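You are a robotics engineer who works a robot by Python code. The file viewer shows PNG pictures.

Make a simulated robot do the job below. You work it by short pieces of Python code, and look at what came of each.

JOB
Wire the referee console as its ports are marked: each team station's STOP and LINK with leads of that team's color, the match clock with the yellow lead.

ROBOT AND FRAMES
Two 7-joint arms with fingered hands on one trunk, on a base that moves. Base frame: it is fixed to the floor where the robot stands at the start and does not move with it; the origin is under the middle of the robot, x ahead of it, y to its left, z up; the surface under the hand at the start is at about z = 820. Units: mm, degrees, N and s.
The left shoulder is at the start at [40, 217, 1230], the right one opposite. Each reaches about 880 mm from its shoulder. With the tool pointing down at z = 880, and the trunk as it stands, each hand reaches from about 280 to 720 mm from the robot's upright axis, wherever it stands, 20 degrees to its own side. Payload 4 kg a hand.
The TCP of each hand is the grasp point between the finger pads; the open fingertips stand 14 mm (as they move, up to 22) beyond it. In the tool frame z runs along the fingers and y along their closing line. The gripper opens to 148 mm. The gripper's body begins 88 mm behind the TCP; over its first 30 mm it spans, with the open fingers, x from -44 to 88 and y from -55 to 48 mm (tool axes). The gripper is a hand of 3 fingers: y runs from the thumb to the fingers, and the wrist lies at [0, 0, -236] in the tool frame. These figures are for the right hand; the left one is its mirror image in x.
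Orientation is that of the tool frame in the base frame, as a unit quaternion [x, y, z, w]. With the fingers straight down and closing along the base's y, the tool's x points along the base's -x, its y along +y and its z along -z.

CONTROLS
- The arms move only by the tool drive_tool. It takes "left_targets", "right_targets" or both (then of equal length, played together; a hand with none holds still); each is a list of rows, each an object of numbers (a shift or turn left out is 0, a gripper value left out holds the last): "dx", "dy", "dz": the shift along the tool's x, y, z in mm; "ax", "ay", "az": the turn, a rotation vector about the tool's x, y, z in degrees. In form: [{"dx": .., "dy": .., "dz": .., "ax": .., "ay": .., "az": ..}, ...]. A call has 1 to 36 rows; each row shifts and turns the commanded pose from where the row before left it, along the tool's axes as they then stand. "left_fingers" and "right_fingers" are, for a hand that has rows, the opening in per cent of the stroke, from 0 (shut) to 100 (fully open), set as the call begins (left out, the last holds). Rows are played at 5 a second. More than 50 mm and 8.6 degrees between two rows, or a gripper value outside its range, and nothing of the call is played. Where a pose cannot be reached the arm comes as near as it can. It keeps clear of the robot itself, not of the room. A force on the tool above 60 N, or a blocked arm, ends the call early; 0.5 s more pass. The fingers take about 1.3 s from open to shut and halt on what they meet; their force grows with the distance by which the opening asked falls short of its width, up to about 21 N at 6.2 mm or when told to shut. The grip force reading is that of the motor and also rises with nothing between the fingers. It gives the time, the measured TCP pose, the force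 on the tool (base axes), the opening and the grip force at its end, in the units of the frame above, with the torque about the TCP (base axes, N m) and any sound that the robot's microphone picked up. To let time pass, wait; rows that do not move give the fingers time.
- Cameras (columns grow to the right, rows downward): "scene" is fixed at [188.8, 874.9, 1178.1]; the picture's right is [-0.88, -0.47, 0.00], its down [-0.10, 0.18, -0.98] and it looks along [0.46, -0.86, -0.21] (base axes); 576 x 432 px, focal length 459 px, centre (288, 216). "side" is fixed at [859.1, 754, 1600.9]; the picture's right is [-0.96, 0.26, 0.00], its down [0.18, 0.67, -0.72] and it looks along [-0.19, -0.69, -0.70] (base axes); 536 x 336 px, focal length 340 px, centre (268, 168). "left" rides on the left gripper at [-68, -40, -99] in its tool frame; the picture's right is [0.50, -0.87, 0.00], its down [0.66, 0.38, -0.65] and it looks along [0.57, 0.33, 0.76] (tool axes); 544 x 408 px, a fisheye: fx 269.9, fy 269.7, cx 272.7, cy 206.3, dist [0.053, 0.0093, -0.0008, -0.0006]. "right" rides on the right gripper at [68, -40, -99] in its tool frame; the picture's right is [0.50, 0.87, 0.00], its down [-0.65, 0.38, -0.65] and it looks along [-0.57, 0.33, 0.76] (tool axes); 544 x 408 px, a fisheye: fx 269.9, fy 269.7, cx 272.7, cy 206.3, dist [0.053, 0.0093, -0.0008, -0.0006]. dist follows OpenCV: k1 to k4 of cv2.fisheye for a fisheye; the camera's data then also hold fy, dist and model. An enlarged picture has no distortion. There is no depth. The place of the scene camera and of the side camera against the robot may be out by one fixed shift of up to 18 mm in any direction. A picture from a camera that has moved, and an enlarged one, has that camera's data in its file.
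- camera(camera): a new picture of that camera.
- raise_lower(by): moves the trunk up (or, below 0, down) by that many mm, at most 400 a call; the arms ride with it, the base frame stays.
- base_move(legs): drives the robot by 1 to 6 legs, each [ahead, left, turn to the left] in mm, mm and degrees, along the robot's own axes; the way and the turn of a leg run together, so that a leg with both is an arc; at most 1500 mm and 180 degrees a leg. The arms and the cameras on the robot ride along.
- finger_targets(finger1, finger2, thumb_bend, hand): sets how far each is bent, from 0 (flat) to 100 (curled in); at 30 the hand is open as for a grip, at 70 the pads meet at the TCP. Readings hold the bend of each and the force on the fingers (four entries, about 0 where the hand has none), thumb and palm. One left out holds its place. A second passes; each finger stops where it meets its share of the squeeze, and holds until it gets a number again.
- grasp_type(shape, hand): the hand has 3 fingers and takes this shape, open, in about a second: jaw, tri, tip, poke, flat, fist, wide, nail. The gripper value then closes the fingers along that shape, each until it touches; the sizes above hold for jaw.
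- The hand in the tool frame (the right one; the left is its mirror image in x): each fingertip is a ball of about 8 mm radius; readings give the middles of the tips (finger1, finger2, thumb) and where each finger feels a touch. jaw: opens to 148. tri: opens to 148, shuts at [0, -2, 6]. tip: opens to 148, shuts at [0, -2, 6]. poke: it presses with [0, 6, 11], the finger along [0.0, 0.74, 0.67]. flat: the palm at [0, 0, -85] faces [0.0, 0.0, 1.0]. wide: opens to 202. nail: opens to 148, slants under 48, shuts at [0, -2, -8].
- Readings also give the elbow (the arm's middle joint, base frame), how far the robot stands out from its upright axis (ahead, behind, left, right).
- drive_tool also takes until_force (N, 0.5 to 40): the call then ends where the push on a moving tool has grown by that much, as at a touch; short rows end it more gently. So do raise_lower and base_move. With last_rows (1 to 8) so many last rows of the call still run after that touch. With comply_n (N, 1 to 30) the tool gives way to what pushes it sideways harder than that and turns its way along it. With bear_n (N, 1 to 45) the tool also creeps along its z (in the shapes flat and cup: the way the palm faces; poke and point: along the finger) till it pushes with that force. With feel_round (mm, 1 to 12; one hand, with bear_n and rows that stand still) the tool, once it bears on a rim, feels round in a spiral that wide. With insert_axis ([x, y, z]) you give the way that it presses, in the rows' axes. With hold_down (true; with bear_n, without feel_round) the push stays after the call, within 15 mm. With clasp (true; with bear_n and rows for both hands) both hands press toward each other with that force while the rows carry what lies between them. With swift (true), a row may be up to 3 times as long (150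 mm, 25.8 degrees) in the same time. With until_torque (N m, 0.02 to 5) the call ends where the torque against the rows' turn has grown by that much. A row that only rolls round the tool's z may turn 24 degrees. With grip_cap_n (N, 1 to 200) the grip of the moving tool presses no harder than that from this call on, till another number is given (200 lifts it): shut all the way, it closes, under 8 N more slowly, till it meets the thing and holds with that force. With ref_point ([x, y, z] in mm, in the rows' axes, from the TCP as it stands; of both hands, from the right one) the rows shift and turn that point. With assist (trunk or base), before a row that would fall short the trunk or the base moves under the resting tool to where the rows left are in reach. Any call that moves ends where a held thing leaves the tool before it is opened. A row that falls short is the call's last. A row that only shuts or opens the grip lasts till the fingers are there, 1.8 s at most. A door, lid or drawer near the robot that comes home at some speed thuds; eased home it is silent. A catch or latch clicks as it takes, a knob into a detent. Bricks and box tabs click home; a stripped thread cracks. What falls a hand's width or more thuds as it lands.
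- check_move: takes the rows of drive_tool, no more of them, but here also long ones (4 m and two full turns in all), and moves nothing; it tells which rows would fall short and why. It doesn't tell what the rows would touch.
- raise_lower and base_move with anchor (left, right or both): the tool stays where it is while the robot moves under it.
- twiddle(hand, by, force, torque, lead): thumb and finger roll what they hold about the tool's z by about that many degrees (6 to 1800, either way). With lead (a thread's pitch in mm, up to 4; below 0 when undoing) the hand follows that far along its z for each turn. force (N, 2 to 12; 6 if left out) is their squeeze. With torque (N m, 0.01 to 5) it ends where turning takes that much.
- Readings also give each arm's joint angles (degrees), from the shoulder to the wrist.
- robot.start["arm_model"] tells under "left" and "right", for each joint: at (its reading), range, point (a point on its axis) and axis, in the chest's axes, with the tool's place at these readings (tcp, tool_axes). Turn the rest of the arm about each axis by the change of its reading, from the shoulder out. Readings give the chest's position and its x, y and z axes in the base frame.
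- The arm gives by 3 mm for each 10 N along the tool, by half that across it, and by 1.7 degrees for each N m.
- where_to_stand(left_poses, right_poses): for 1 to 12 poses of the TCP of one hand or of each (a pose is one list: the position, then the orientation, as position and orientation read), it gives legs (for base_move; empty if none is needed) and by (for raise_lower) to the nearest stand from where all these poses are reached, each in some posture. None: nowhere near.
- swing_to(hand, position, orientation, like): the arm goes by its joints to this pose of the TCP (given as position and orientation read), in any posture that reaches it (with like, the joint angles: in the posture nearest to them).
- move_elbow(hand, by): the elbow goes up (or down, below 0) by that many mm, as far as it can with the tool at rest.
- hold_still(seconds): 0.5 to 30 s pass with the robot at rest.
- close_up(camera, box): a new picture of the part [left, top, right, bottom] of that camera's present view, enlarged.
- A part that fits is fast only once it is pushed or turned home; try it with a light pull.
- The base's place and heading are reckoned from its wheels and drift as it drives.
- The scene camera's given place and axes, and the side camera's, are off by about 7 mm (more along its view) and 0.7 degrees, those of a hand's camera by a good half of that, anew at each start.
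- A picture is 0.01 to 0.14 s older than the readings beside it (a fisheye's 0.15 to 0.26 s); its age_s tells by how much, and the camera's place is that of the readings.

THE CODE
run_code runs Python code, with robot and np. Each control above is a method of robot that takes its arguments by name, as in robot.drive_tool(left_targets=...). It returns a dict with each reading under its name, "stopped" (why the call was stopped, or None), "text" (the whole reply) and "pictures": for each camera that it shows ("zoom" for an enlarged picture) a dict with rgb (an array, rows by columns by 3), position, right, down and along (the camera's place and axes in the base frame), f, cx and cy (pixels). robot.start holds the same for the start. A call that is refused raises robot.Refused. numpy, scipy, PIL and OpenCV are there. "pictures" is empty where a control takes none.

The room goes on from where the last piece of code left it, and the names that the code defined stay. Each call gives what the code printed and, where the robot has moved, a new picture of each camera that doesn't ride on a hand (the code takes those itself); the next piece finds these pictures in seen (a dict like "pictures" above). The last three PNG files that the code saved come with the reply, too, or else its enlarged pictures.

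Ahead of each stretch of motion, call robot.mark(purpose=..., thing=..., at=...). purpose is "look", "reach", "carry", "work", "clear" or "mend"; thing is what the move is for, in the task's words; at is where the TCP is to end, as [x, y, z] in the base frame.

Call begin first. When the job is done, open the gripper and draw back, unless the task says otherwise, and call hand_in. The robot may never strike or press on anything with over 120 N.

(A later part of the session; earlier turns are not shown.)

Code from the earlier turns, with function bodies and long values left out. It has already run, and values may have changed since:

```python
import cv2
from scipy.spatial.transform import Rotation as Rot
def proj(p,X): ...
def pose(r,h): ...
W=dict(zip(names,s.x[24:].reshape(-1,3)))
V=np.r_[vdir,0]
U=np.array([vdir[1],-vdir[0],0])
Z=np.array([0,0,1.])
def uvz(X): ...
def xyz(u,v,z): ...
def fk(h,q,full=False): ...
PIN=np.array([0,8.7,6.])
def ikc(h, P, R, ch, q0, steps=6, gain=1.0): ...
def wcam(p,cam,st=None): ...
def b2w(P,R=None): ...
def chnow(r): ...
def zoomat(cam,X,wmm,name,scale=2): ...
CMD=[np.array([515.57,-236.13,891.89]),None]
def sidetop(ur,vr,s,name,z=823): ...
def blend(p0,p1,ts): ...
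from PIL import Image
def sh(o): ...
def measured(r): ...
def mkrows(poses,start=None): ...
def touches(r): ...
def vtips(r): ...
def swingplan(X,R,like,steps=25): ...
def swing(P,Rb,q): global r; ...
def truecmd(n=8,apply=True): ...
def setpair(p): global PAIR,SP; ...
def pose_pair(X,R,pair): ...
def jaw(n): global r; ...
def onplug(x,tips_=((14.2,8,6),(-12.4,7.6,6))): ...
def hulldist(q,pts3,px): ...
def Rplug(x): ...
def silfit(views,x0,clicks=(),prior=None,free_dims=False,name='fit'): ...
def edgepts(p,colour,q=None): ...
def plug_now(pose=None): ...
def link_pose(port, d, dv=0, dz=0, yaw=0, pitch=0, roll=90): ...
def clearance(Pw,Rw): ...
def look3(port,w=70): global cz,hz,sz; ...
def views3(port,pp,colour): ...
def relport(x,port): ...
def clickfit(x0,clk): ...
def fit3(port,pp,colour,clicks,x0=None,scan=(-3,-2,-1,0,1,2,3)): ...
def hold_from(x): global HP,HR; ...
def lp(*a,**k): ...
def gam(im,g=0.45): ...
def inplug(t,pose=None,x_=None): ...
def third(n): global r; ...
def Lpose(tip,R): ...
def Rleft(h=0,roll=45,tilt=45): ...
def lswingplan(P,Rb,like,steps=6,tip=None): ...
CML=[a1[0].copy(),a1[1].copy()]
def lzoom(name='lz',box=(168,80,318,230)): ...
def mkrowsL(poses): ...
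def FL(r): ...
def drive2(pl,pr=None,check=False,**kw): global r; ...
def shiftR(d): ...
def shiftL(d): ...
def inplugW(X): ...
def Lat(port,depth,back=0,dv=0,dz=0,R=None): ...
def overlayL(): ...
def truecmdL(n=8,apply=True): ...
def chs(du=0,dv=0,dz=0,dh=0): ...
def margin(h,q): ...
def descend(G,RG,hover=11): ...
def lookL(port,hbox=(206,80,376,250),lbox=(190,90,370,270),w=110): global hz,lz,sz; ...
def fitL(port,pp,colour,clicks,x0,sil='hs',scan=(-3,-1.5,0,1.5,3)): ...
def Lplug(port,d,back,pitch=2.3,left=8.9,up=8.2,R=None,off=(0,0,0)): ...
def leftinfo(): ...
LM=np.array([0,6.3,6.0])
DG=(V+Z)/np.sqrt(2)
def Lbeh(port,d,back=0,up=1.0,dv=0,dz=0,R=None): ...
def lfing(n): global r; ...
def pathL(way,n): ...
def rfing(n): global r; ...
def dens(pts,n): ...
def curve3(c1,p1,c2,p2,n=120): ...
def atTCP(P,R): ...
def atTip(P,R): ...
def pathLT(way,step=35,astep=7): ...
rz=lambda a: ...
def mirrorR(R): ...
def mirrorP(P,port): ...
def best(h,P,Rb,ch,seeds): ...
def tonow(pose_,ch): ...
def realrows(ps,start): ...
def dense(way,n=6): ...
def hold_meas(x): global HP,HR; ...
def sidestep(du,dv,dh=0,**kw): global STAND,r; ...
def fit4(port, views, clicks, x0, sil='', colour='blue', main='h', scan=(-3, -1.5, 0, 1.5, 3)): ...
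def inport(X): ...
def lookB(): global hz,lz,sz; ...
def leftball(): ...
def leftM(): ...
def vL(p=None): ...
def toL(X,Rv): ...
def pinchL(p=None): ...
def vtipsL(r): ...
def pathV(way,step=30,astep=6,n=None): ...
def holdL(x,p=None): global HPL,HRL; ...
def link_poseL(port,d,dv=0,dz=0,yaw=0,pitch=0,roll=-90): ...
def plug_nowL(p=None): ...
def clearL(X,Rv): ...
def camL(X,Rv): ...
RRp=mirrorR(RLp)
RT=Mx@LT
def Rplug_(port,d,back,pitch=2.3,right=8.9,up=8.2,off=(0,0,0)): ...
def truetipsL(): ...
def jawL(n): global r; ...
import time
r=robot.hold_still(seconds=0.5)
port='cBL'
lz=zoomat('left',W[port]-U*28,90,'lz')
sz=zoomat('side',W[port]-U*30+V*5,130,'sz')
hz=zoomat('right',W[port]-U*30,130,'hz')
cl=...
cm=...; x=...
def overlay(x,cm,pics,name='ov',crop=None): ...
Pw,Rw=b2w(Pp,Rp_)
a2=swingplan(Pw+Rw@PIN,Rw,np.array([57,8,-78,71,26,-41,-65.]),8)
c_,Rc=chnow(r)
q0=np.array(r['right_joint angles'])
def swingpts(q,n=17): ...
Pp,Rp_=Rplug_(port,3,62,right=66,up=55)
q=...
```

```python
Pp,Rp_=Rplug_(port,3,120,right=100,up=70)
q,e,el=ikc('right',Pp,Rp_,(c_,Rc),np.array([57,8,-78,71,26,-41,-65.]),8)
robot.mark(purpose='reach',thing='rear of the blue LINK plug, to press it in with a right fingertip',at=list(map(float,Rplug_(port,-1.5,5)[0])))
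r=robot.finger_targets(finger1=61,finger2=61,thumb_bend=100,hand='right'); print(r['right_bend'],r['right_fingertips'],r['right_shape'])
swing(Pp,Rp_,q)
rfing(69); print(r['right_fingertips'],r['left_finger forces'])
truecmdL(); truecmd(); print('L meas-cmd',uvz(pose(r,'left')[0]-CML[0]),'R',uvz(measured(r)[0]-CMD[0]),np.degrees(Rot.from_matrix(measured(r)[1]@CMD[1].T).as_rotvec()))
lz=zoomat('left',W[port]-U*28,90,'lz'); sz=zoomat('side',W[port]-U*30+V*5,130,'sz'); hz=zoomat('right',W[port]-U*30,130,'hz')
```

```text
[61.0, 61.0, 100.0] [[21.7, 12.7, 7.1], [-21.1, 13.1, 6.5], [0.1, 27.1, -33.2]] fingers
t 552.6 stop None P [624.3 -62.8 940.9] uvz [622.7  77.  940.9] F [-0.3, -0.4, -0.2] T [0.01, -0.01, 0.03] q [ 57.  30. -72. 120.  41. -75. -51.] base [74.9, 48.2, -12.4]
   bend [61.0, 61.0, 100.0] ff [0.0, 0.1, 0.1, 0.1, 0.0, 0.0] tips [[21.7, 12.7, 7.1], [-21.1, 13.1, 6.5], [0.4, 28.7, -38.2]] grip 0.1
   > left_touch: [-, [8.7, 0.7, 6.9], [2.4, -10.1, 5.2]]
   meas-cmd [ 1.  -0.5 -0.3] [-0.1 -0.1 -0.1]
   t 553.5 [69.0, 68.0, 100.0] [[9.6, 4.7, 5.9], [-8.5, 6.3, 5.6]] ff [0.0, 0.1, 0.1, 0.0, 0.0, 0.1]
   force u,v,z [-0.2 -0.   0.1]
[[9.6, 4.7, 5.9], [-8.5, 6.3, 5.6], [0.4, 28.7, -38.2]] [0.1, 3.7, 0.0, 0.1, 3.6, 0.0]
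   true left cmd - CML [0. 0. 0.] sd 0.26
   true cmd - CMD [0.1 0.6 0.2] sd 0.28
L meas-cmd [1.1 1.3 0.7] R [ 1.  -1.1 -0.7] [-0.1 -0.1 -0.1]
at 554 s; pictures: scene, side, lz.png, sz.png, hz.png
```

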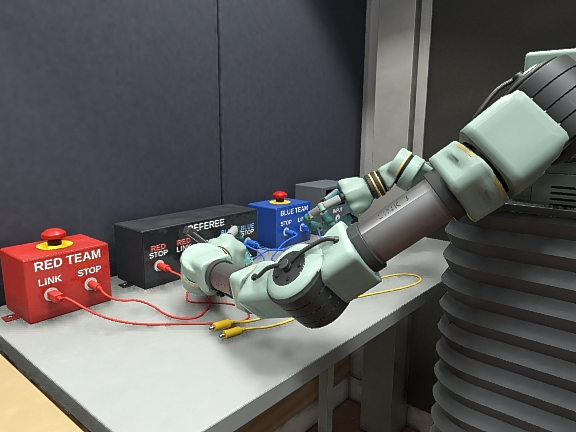

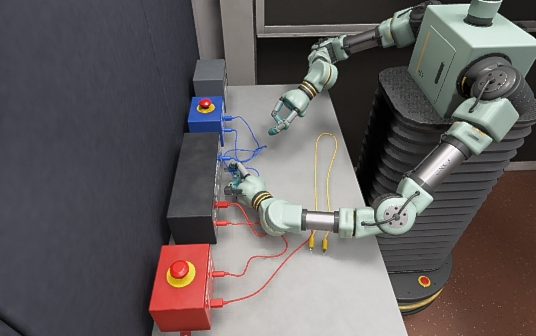

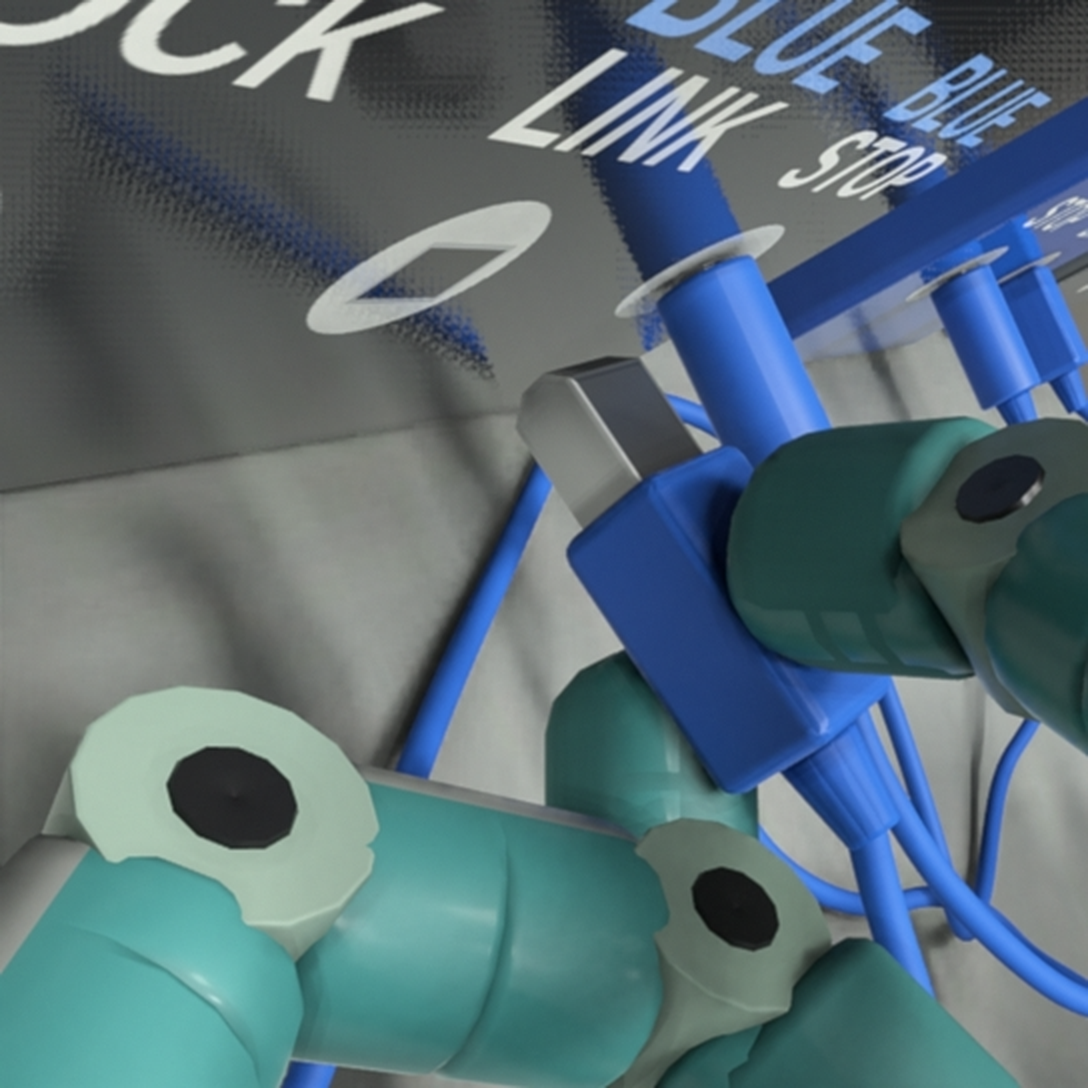

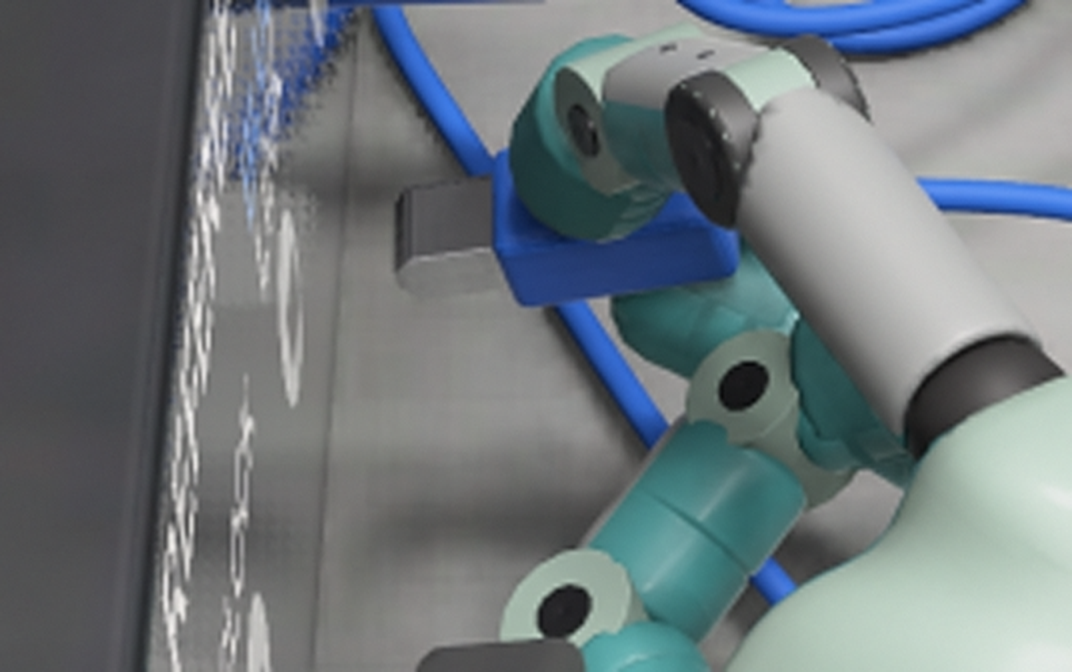

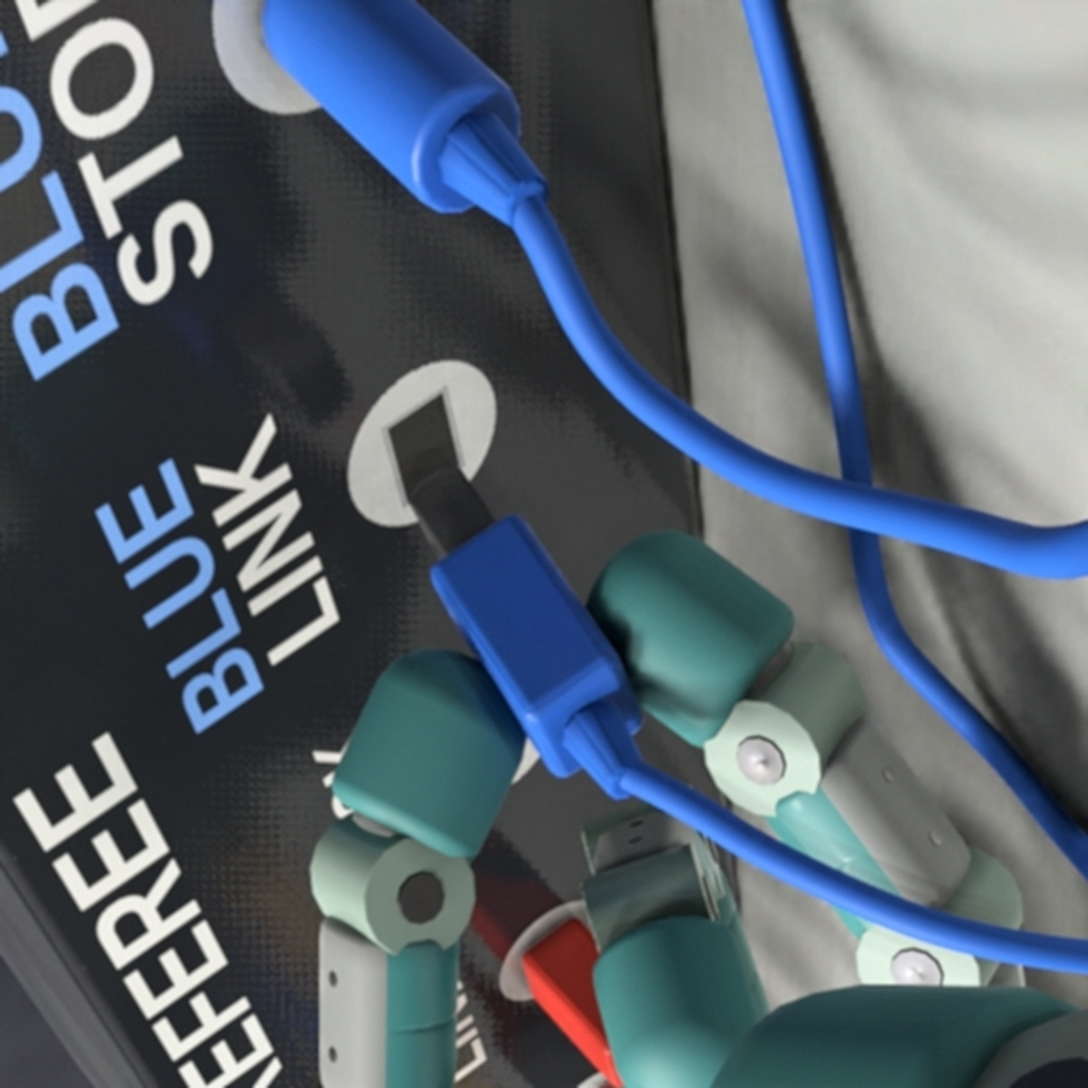

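```python
cl=[('l',(24.6,-4,6),(571,377)),('l',(24.6,4,6),(516,423)),('l',(24.6,-4,-6),(638,359)),('l',(14,-4,6),(642,481)),('l',(14,4,6),(583,526)),('l',(-23,0,0),(870,838)),
    ('s',(24.6,-4,6),(413,258)),('s',(24.6,-4,-6),(412,188)),('s',(14,-4,6),(494,250)),
    ('h',(24.6,-4,-6),(413,498)),('h',(24.6,4,-6),(461,469)),('h',(14,-4,-6),(448,555)),('h',(14,4,-6),(497,523)),('h',(-23,0,0),(626,783))]
x,cm=fit4(port,{'l':(lz,'left',(429,268)),'s':(sz,'side',(290,308)),'h':(hz,'right',(422,443))},cl,x,sil='lsh',main='l')
print('by hold',plug_nowL().round(1)); overlay(x,cm,{'l':lz,'s':sz,'h':hz})
Pm,Rm=vL(pose(r,'left')); print([inplugW(Pm+Rm@t).round(1).tolist() for t in vtipsL(r)[1:]])
A=curve3(cm['h'],[(530,205),(560,290),(620,380),(700,445),(800,492),(900,517),(1000,545),(1080,550)],wcam(seen['side'],'side'),[(229,158),(240,159)],10) if False else None
tv=sidetop((560,800),(0,330),3.2,'tv',z=855)
```

```text
left port residual [-1.   0.1 -0.8]
   side port residual [ 0.1  0.6 -0.6]
   right port residual [-1.1  1.3  0.8]
[(-3, 5.5), (-1.5, 5.5), (0, 6.7), (1.5, 9.7), (3, 13.0)]
clicks only clickfit [745.7 179.6 874.6  -0.2   8.8 -96. ] 0.95
   tip - port uvz [-13.9  -4.2   5.8]
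centre [745.6 179.3 874.8] head -0.1 pitch 8.8 roll -98.9 sd [0.  0.  0.  0.3 0.2 0.4] n [99, 73, 83] rms 0.76 
   tip - port uvz [-14.   -4.4   6. ]
   misses [0.3, 0.7, 0.7, 0.1, 0.2, 1.2, 0.6, 0.7, 0.3, 1.0, 0.2, 0.6, 0.2, 0.8]
by hold [746.2 177.4 873.2   1.    8.7 -98.4]
[[-3.5, 1.2, -13.3], [-0.9, 5.9, 12.3]]
at 554 s; pictures: ov.png, tv.png
```

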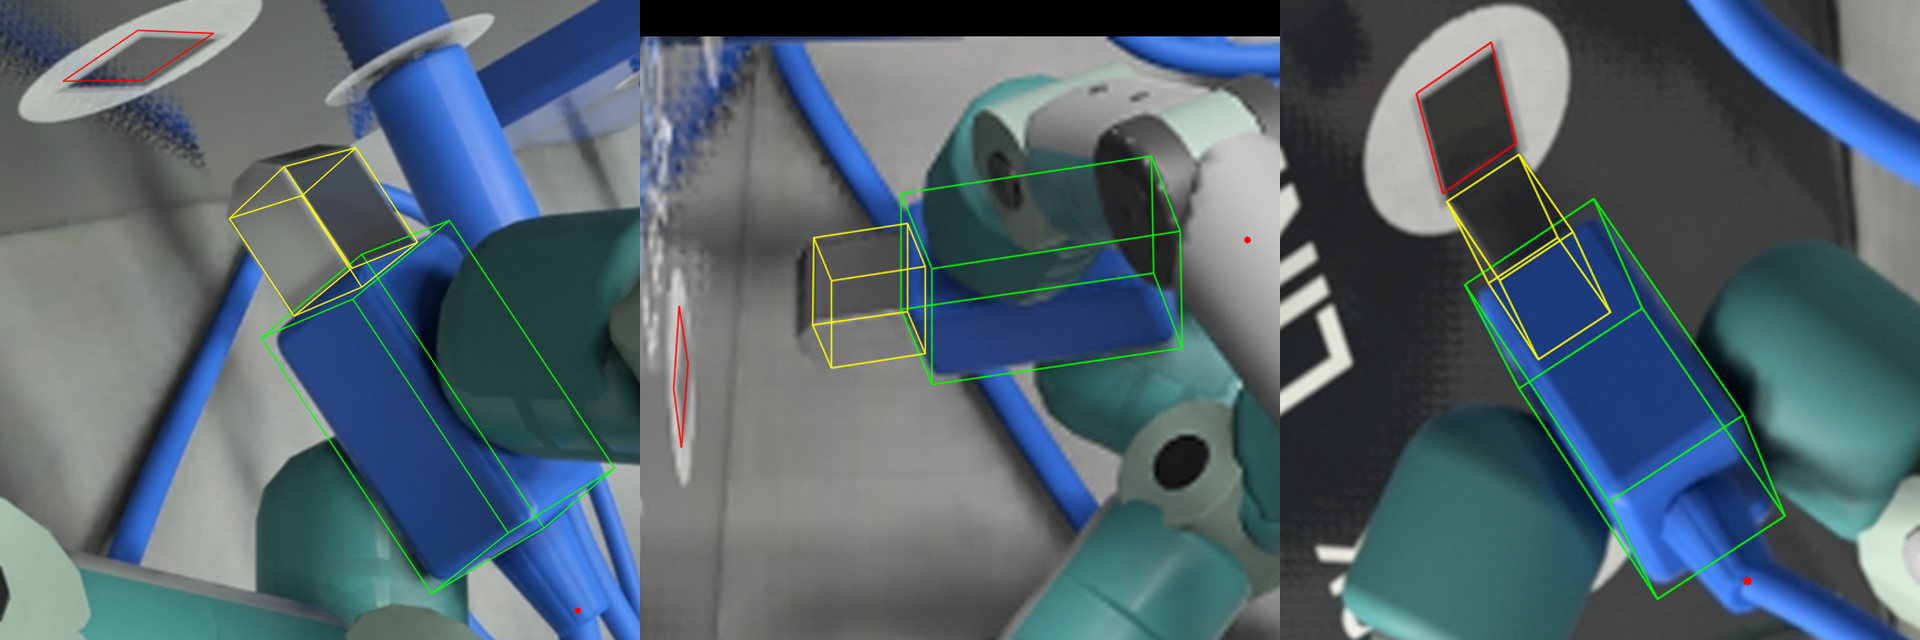

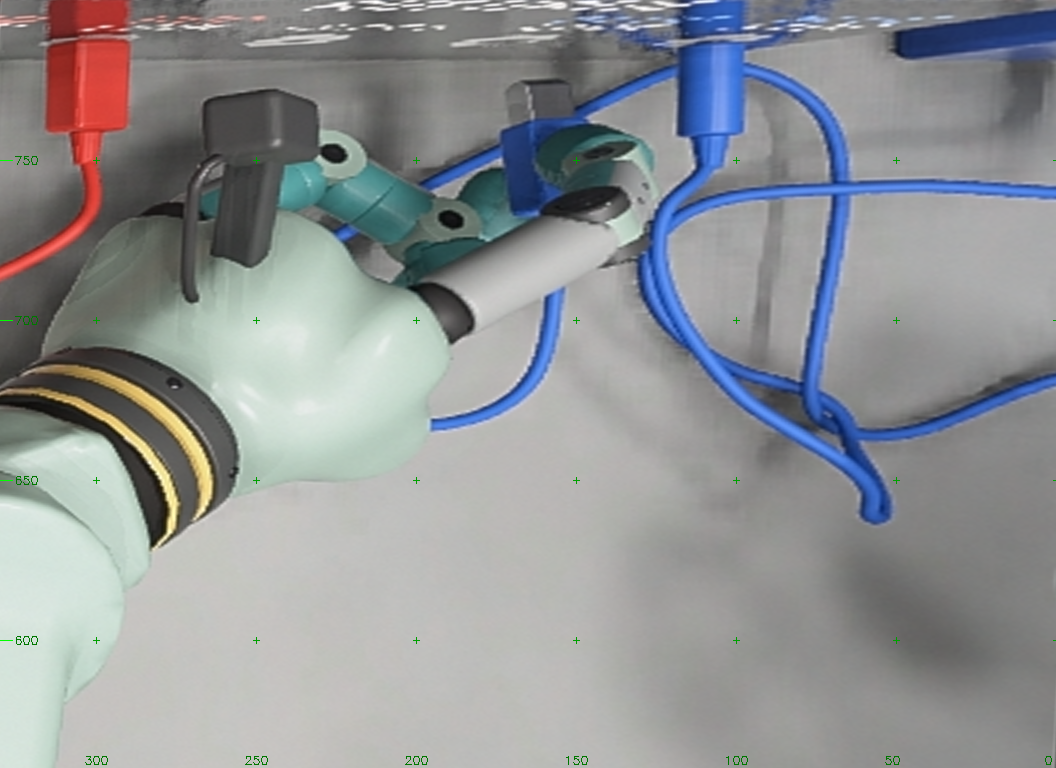

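```python
holdL(x)
def lpL(*a,**k): return toL(*link_poseL(*a,**k))
midL=lpL(port,-8,-0.4,0.8,2.5,4,-88); tgL=lpL(port,-2.3,-0.3,0.1,2.0,3.0,-88)
print(clearL(*pinchL(tgL)),camL(*pinchL(tgL)))
midR=Rplug_(port,-2.3,17,pitch=3,right=24,up=19); tgR=Rplug_(port,-2.3,6,pitch=3,right=10.6,up=7.4)
t=np.arange(1,11)/10; t=0.4*t+0.6*(3*t**2-2*t**3)
pr=blend(CMD,midR,t)+blend(midR,tgR,[.3,.65,.9,1,1,1])
pl=blend(CML,midL,[.1,.25,.45,.65,.85,1])+blend(midL,tgL,[.3,.6,.85,1]); pl+=[tgL]*(len(pr)-len(pl))
drive2(pl,pr,check=True)
drive2(pl,pr); time.sleep(0.3)
def lookC():
    global hz,sz,lz
    lz=zoomat('left',W[port]-U*24,80,'lz'); sz=zoomat('side',W[port]-U*30+V*5,110,'sz'); hz=zoomat('right',W[port]-U*24,80,'hz')
lookC()
```

```text
HPL [3.4 6.3 9.7] ypr [-16.6  -1.1  -0.3] tips in plug [[-4.5, 14.0, 2.1], [-1.9, -12.0, 2.7]]
{'PIP': 11.4, 'DIP': 16.2, 'MCP': 26.6, 'palm': 22.4, 'wrist': 42.0} [754. 295. 941.]
check: every row is in reach
left fingertips at the last pose, as now bent (base frame): [[746.0, 58.0, 879.0], [774.0, 17.0, 852.0], [779.0, 17.0, 879.0]]
right fingertips at the last pose, as now bent (base frame): [[747.0, -1.0, 862.0], [749.0, 12.0, 875.0], [699.0, 6.0, 879.0]]
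t 557.8 stop None P [780.2  25.6 863.2] uvz [755.2 197.7 863.2] F [0.3, 0.1, -0.5] T [-0.03, -0.02, 0.0] q [ 44.  28. -42.  60. 132. -47.  97.] base [74.9, 48.2, -12.4]
   bend [100.0, 67.0, 65.0] ff [0.1, 3.7, 0.0, 0.0, 3.6, 0.1] tips [[18.4, -11.3, -45.0], [10.4, 7.1, 8.0], [0.7, -17.0, 4.5]] grip 3.4
   > left_touch: [-, [9.1, 1.2, 7.3], [1.4, -10.9, 5.3]]
   > left joints allow a turn about the tool's z of: [280.0, -90.0]
   > right joints allow a turn about the tool's z of: [140.0, -200.0]
   left meas-cmd [ 0.1 -0.6 -0.4] | right [-1.6  0.1 -1.1] ff [0.1, 0.0, 0.0, 0.1, 0.0, 0.1]
   left force u,v,z [-0.1 -0.1 -0.2] ff [0.1, 3.7, 0.0, 0.0, 3.6, 0.1] touch [None, [9.1, 1.2, 7.3], [1.4, -10.9, 5.3]]
   force u,v,z [-0.1 -0.1  0.1]
at 558 s; pictures: scene, side, lz.png, sz.png, hz.png
```

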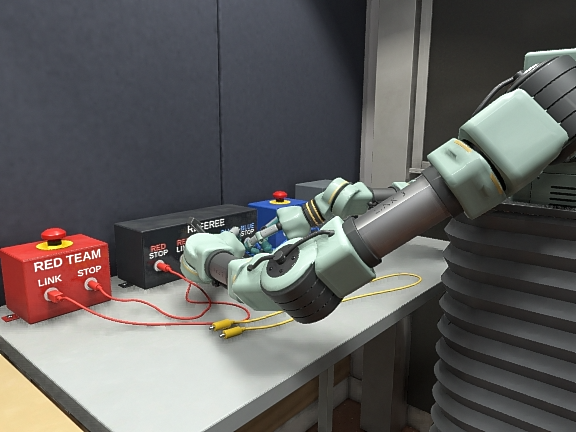

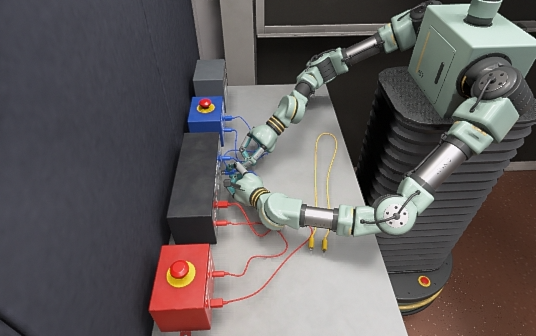

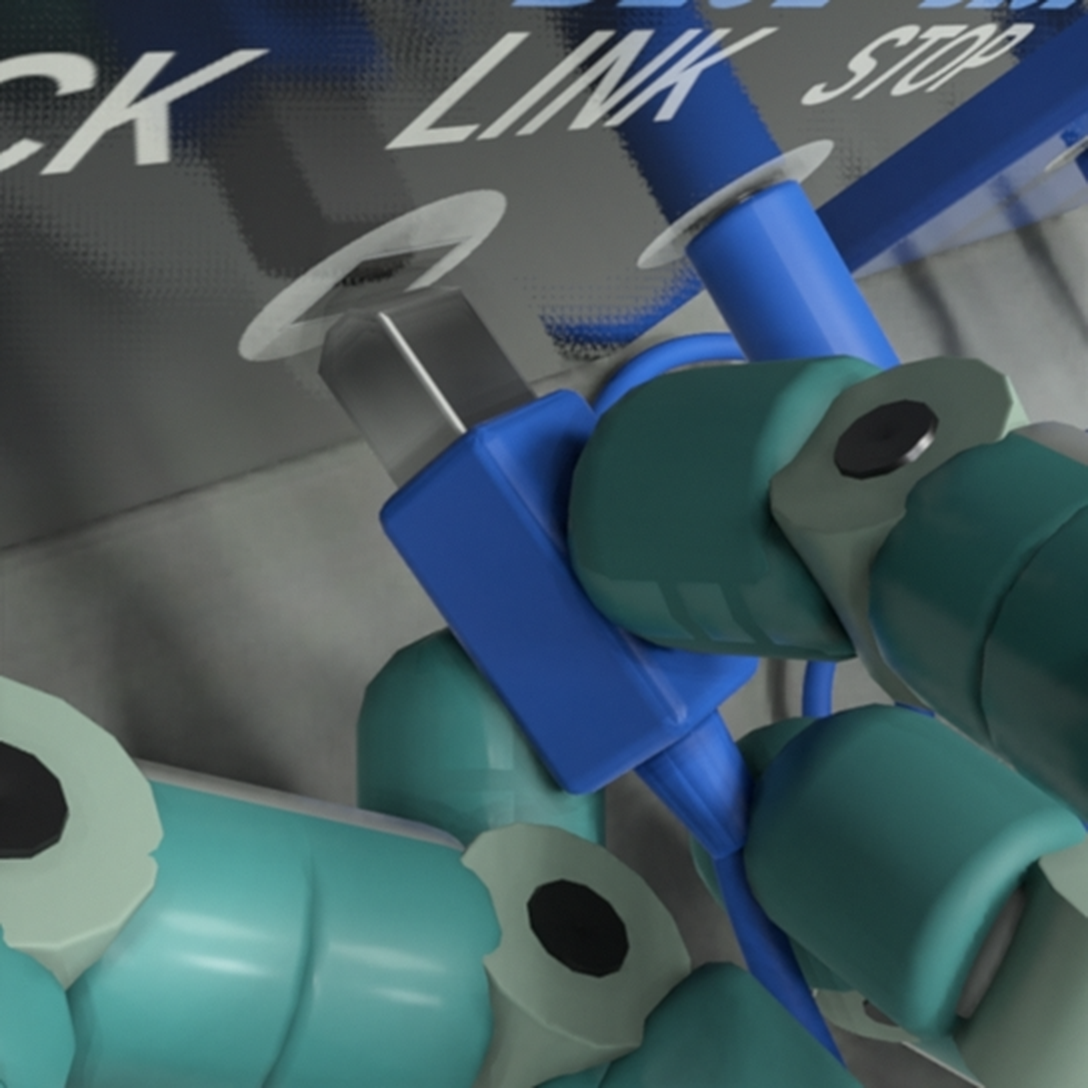

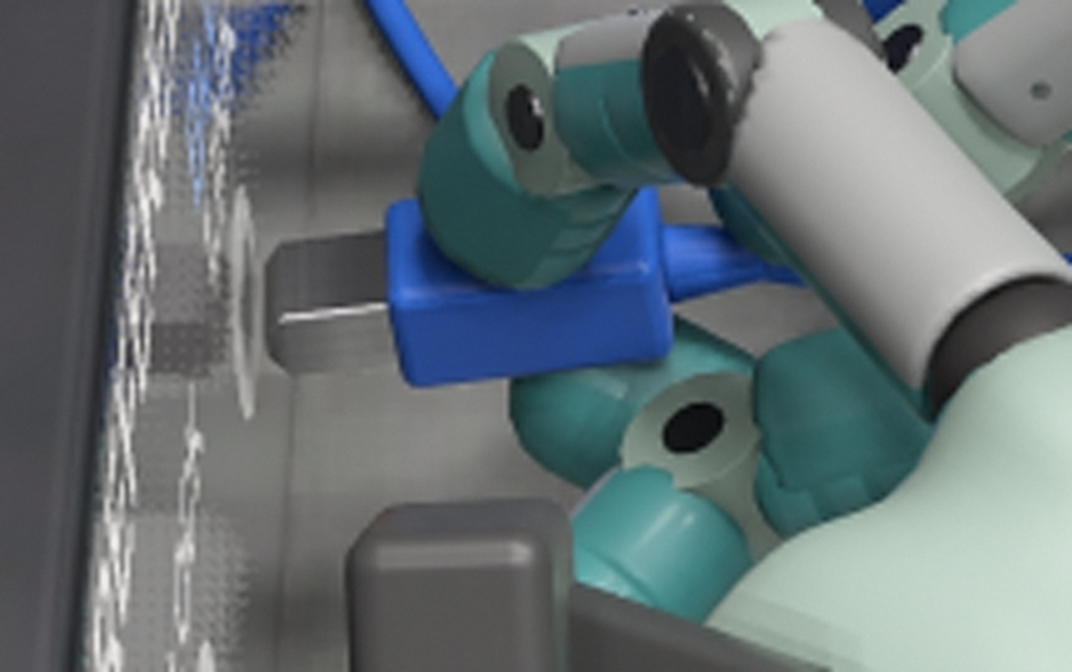

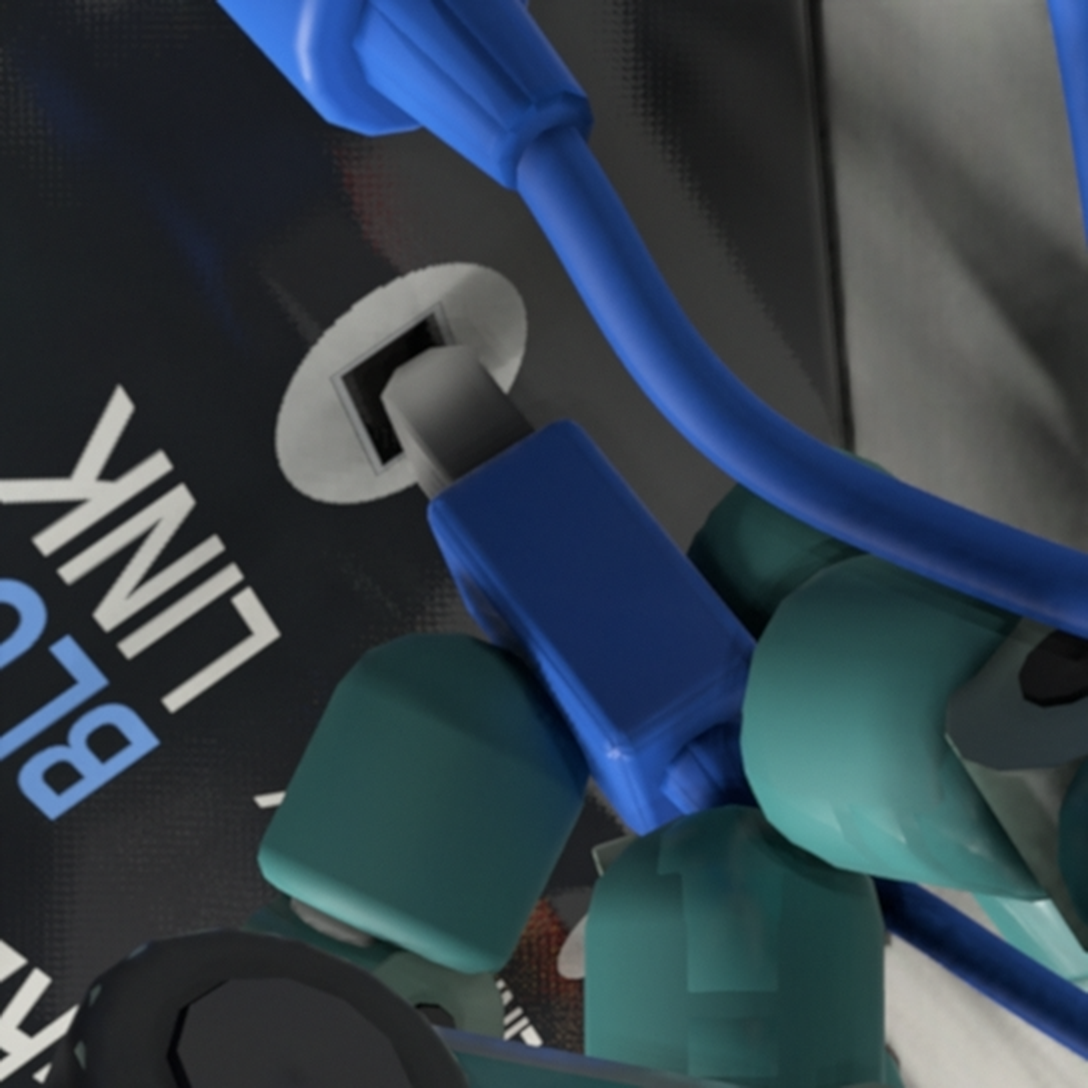

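```python
cl=[('l',(24.6,-4,6),(380,314)),('l',(24.6,4,6),(320,369)),('l',(24.6,-4,-6),(459,288)),('l',(14,-4,6),(466,433)),('l',(14,4,6),(399,489)),('l',(-23,0,0),(742,845)),
    ('s',(24.6,-4,6),(282,320)),('s',(24.6,-4,-6),(280,243)),('s',(24.6,4,6),(289,372)),('s',(14,-4,6),(386,308)),
    ('h',(24.6,-4,-6),(385,398)),('h',(24.6,4,-6),(470,350)),('h',(14,-4,-6),(447,482)),('h',(14,4,-6),(534,430))]
x,cm=fit4(port,{'l':(lz,'left',(372,275)),'s':(sz,'side',(244,301)),'h':(hz,'right',(401,383))},cl,plug_nowL(),sil='lsh',main='l')
print('by hold',plug_nowL().round(1)); overlay(x,cm,{'l':lz,'s':sz,'h':hz})
truecmdL(); truecmd()
def rightball(pt=None):
    Pr,Rr=b2w(*measured(r)); off=cm['h']['position']-wcam(hz,'right')['position']; t=np.array(r['right_fingertips'][1]) if pt is None else pt
    print('right ball in plug: meas',inplugW(Pr+Rr@t).round(1),'anchored',inplugW(Pr+Rr@t+off).round(1),'cmd',inplugW(b2w(*CMD)[0]+b2w(*CMD)[1]@t).round(1))
rightball(); holdL(x)
```

```text
left port residual [-1.9 -0.7  0.2]
   side port residual [ 0.1  0.8 -0.8]
   right port residual [ 0.7 -0.4  0.4]
[(-3, 7.1), (-1.5, 5.0), (0, 3.5), (1.5, 2.9), (3, 2.6)]
clicks only clickfit [757.  182.8 865.5   4.1   2.9 -85.6] 0.79
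   tip - port uvz [-2.4  1.1 -0.6]
centre [756.8 182.8 865.6] head 4.0 pitch 3.2 roll -86.5 sd [0.  0.  0.  0.3 0.2 0.5] n [76, 111, 116] rms 0.78 
   tip - port uvz [-2.7  0.9 -0.6]
   misses [0.2, 0.7, 0.5, 0.2, 0.4, 0.4, 0.3, 0.3, 0.8, 0.4, 0.4, 0.3, 0.4, 0.4]
by hold [757.1 182.4 866.2   2.    3.  -88. ]
   true left cmd - CML [-0.1 -0.1 -0.1] sd 0.27
   true cmd - CMD [-0.5 -0.5 -0.6] sd 0.26
right ball in plug: meas [-29.8  -7.1   7.3] anchored [-29.1  -7.6   7.8] cmd [-28.8  -7.8   7.9]
HPL [2.9 6.1 9.4] ypr [-16.3  -3.    1. ] tips in plug [[-4.2, 13.6, 1.5], [-1.7, -12.5, 2.6]]
at 558 s; pictures: scene, side, ov.png
```

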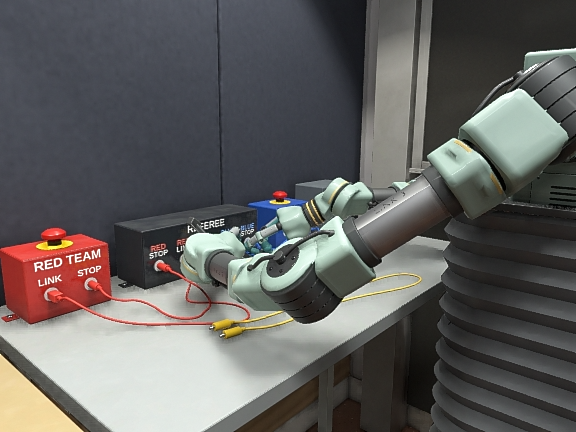

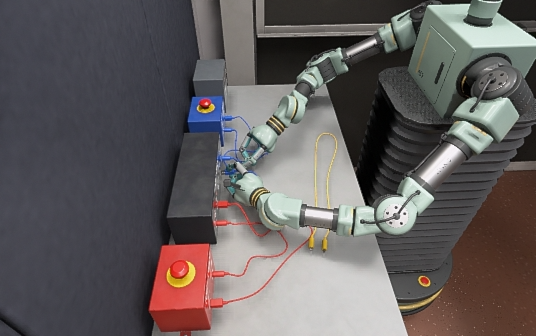

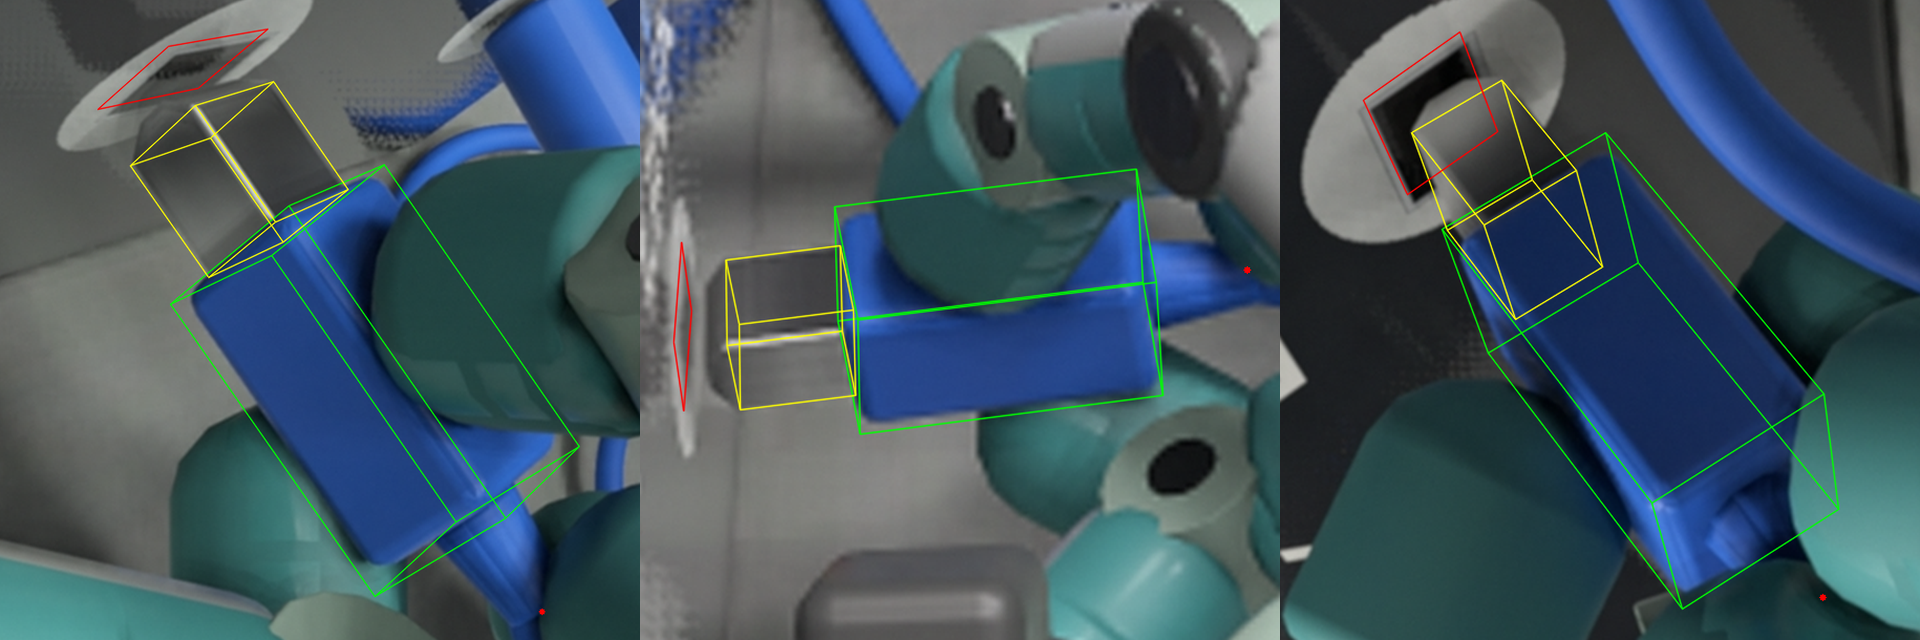

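```python
robot.mark(purpose='work',thing='blue LINK plug into the console BLUE LINK port',at=list(map(float,lpL(port,6,0,0,0,2,-89)[0])))
seq=[(-2.2,0.4,-0.2,3.3,2.8,-87.5),(-1.2,0.1,0.1,2.6,2.4,-88.5),(-0.1,0,0.2,2.0,2.2,-89),(1.0,0,0.2,1.6,2.1,-89),(1.8,0,0.2,1.3,2,-89),(2.2,0,0.2,1.1,2,-89),(2.2,0,0.2,1.1,2,-89),(2.2,0,0.2,1.1,2,-89)]
pl=[lpL(port,*s) for s in seq]
backs=[6.0,5.0,3.7,2.3,1.0,0.0,-0.3,-0.3]
pr=[Rplug_(port,s[0],b,pitch=s[4],right=9.1+48.5*np.radians(s[3])-s[1],up=7.5+s[2]) for s,b in zip(seq,backs)]
print([uvz(b2w(p_[0])-b2w(CMD[0])).round(1).tolist() for p_ in pr]); print([uvz(pinchL(p_)[0]-pinchL()[0]).round(1).tolist() for p_ in pl])
drive2(pl,pr); touches(r); time.sleep(0.3); lookC()
```

```text
[[0.6, -0.4, 0.3], [2.5, -0.1, 0.2], [4.9, 0.3, 0.0], [7.4, 0.7, -0.1], [9.5, 0.9, -0.3], [10.9, 1.1, -0.3], [11.2, 1.1, -0.3], [11.2, 1.1, -0.3]]
[[0.5, -0.2, 0.1], [1.5, -0.2, 0.2], [2.6, 0.1, 0.1], [3.7, 0.3, 0.1], [4.5, 0.4, 0.0], [4.9, 0.5, 0.0], [4.9, 0.5, 0.0], [4.9, 0.5, 0.0]]
t 560.1 stop None P [783.8  25.  862.6] uvz [758.8 197.9 862.6] F [1.3, -0.7, 0.2] T [0.0, -0.02, 0.0] q [ 46.  25. -38.  51. 139. -57.  92.] base [74.9, 48.2, -12.4]
   bend [100.0, 67.0, 65.0] ff [0.0, 3.9, 0.0, 0.1, 3.8, 0.1] tips [[18.4, -11.3, -45.0], [10.2, 6.5, 8.3], [0.7, -17.0, 4.5]] grip 3.9
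   > left_touch: [-, [9.8, 1.4, 6.9], [1.9, -10.7, 5.0]]
   > right_touch: [-, [-8.6, 1.3, 15.1], -]
   > left joints allow a turn about the tool's z of: [270.0, -90.0]
   > right joints allow a turn about the tool's z of: [140.0, -200.0]
   left meas-cmd [-1.5 -0.6 -0.6] | right [-1.1 -0.6  0.3] ff [0.1, 2.2, 0.0, 0.0, 0.0, 0.1]
   left force u,v,z [ 1.4 -0.4  0.2] ff [0.0, 3.9, 0.0, 0.1, 3.8, 0.1] touch [None, [9.8, 1.4, 6.9], [1.9, -10.7, 5.0]]
   force u,v,z [-1.6  0.1  0.3]
   touch f2 x -8.6 down 13.1 fwd 7.6
at 560 s; pictures: scene, side, lz.png, sz.png, hz.png
```

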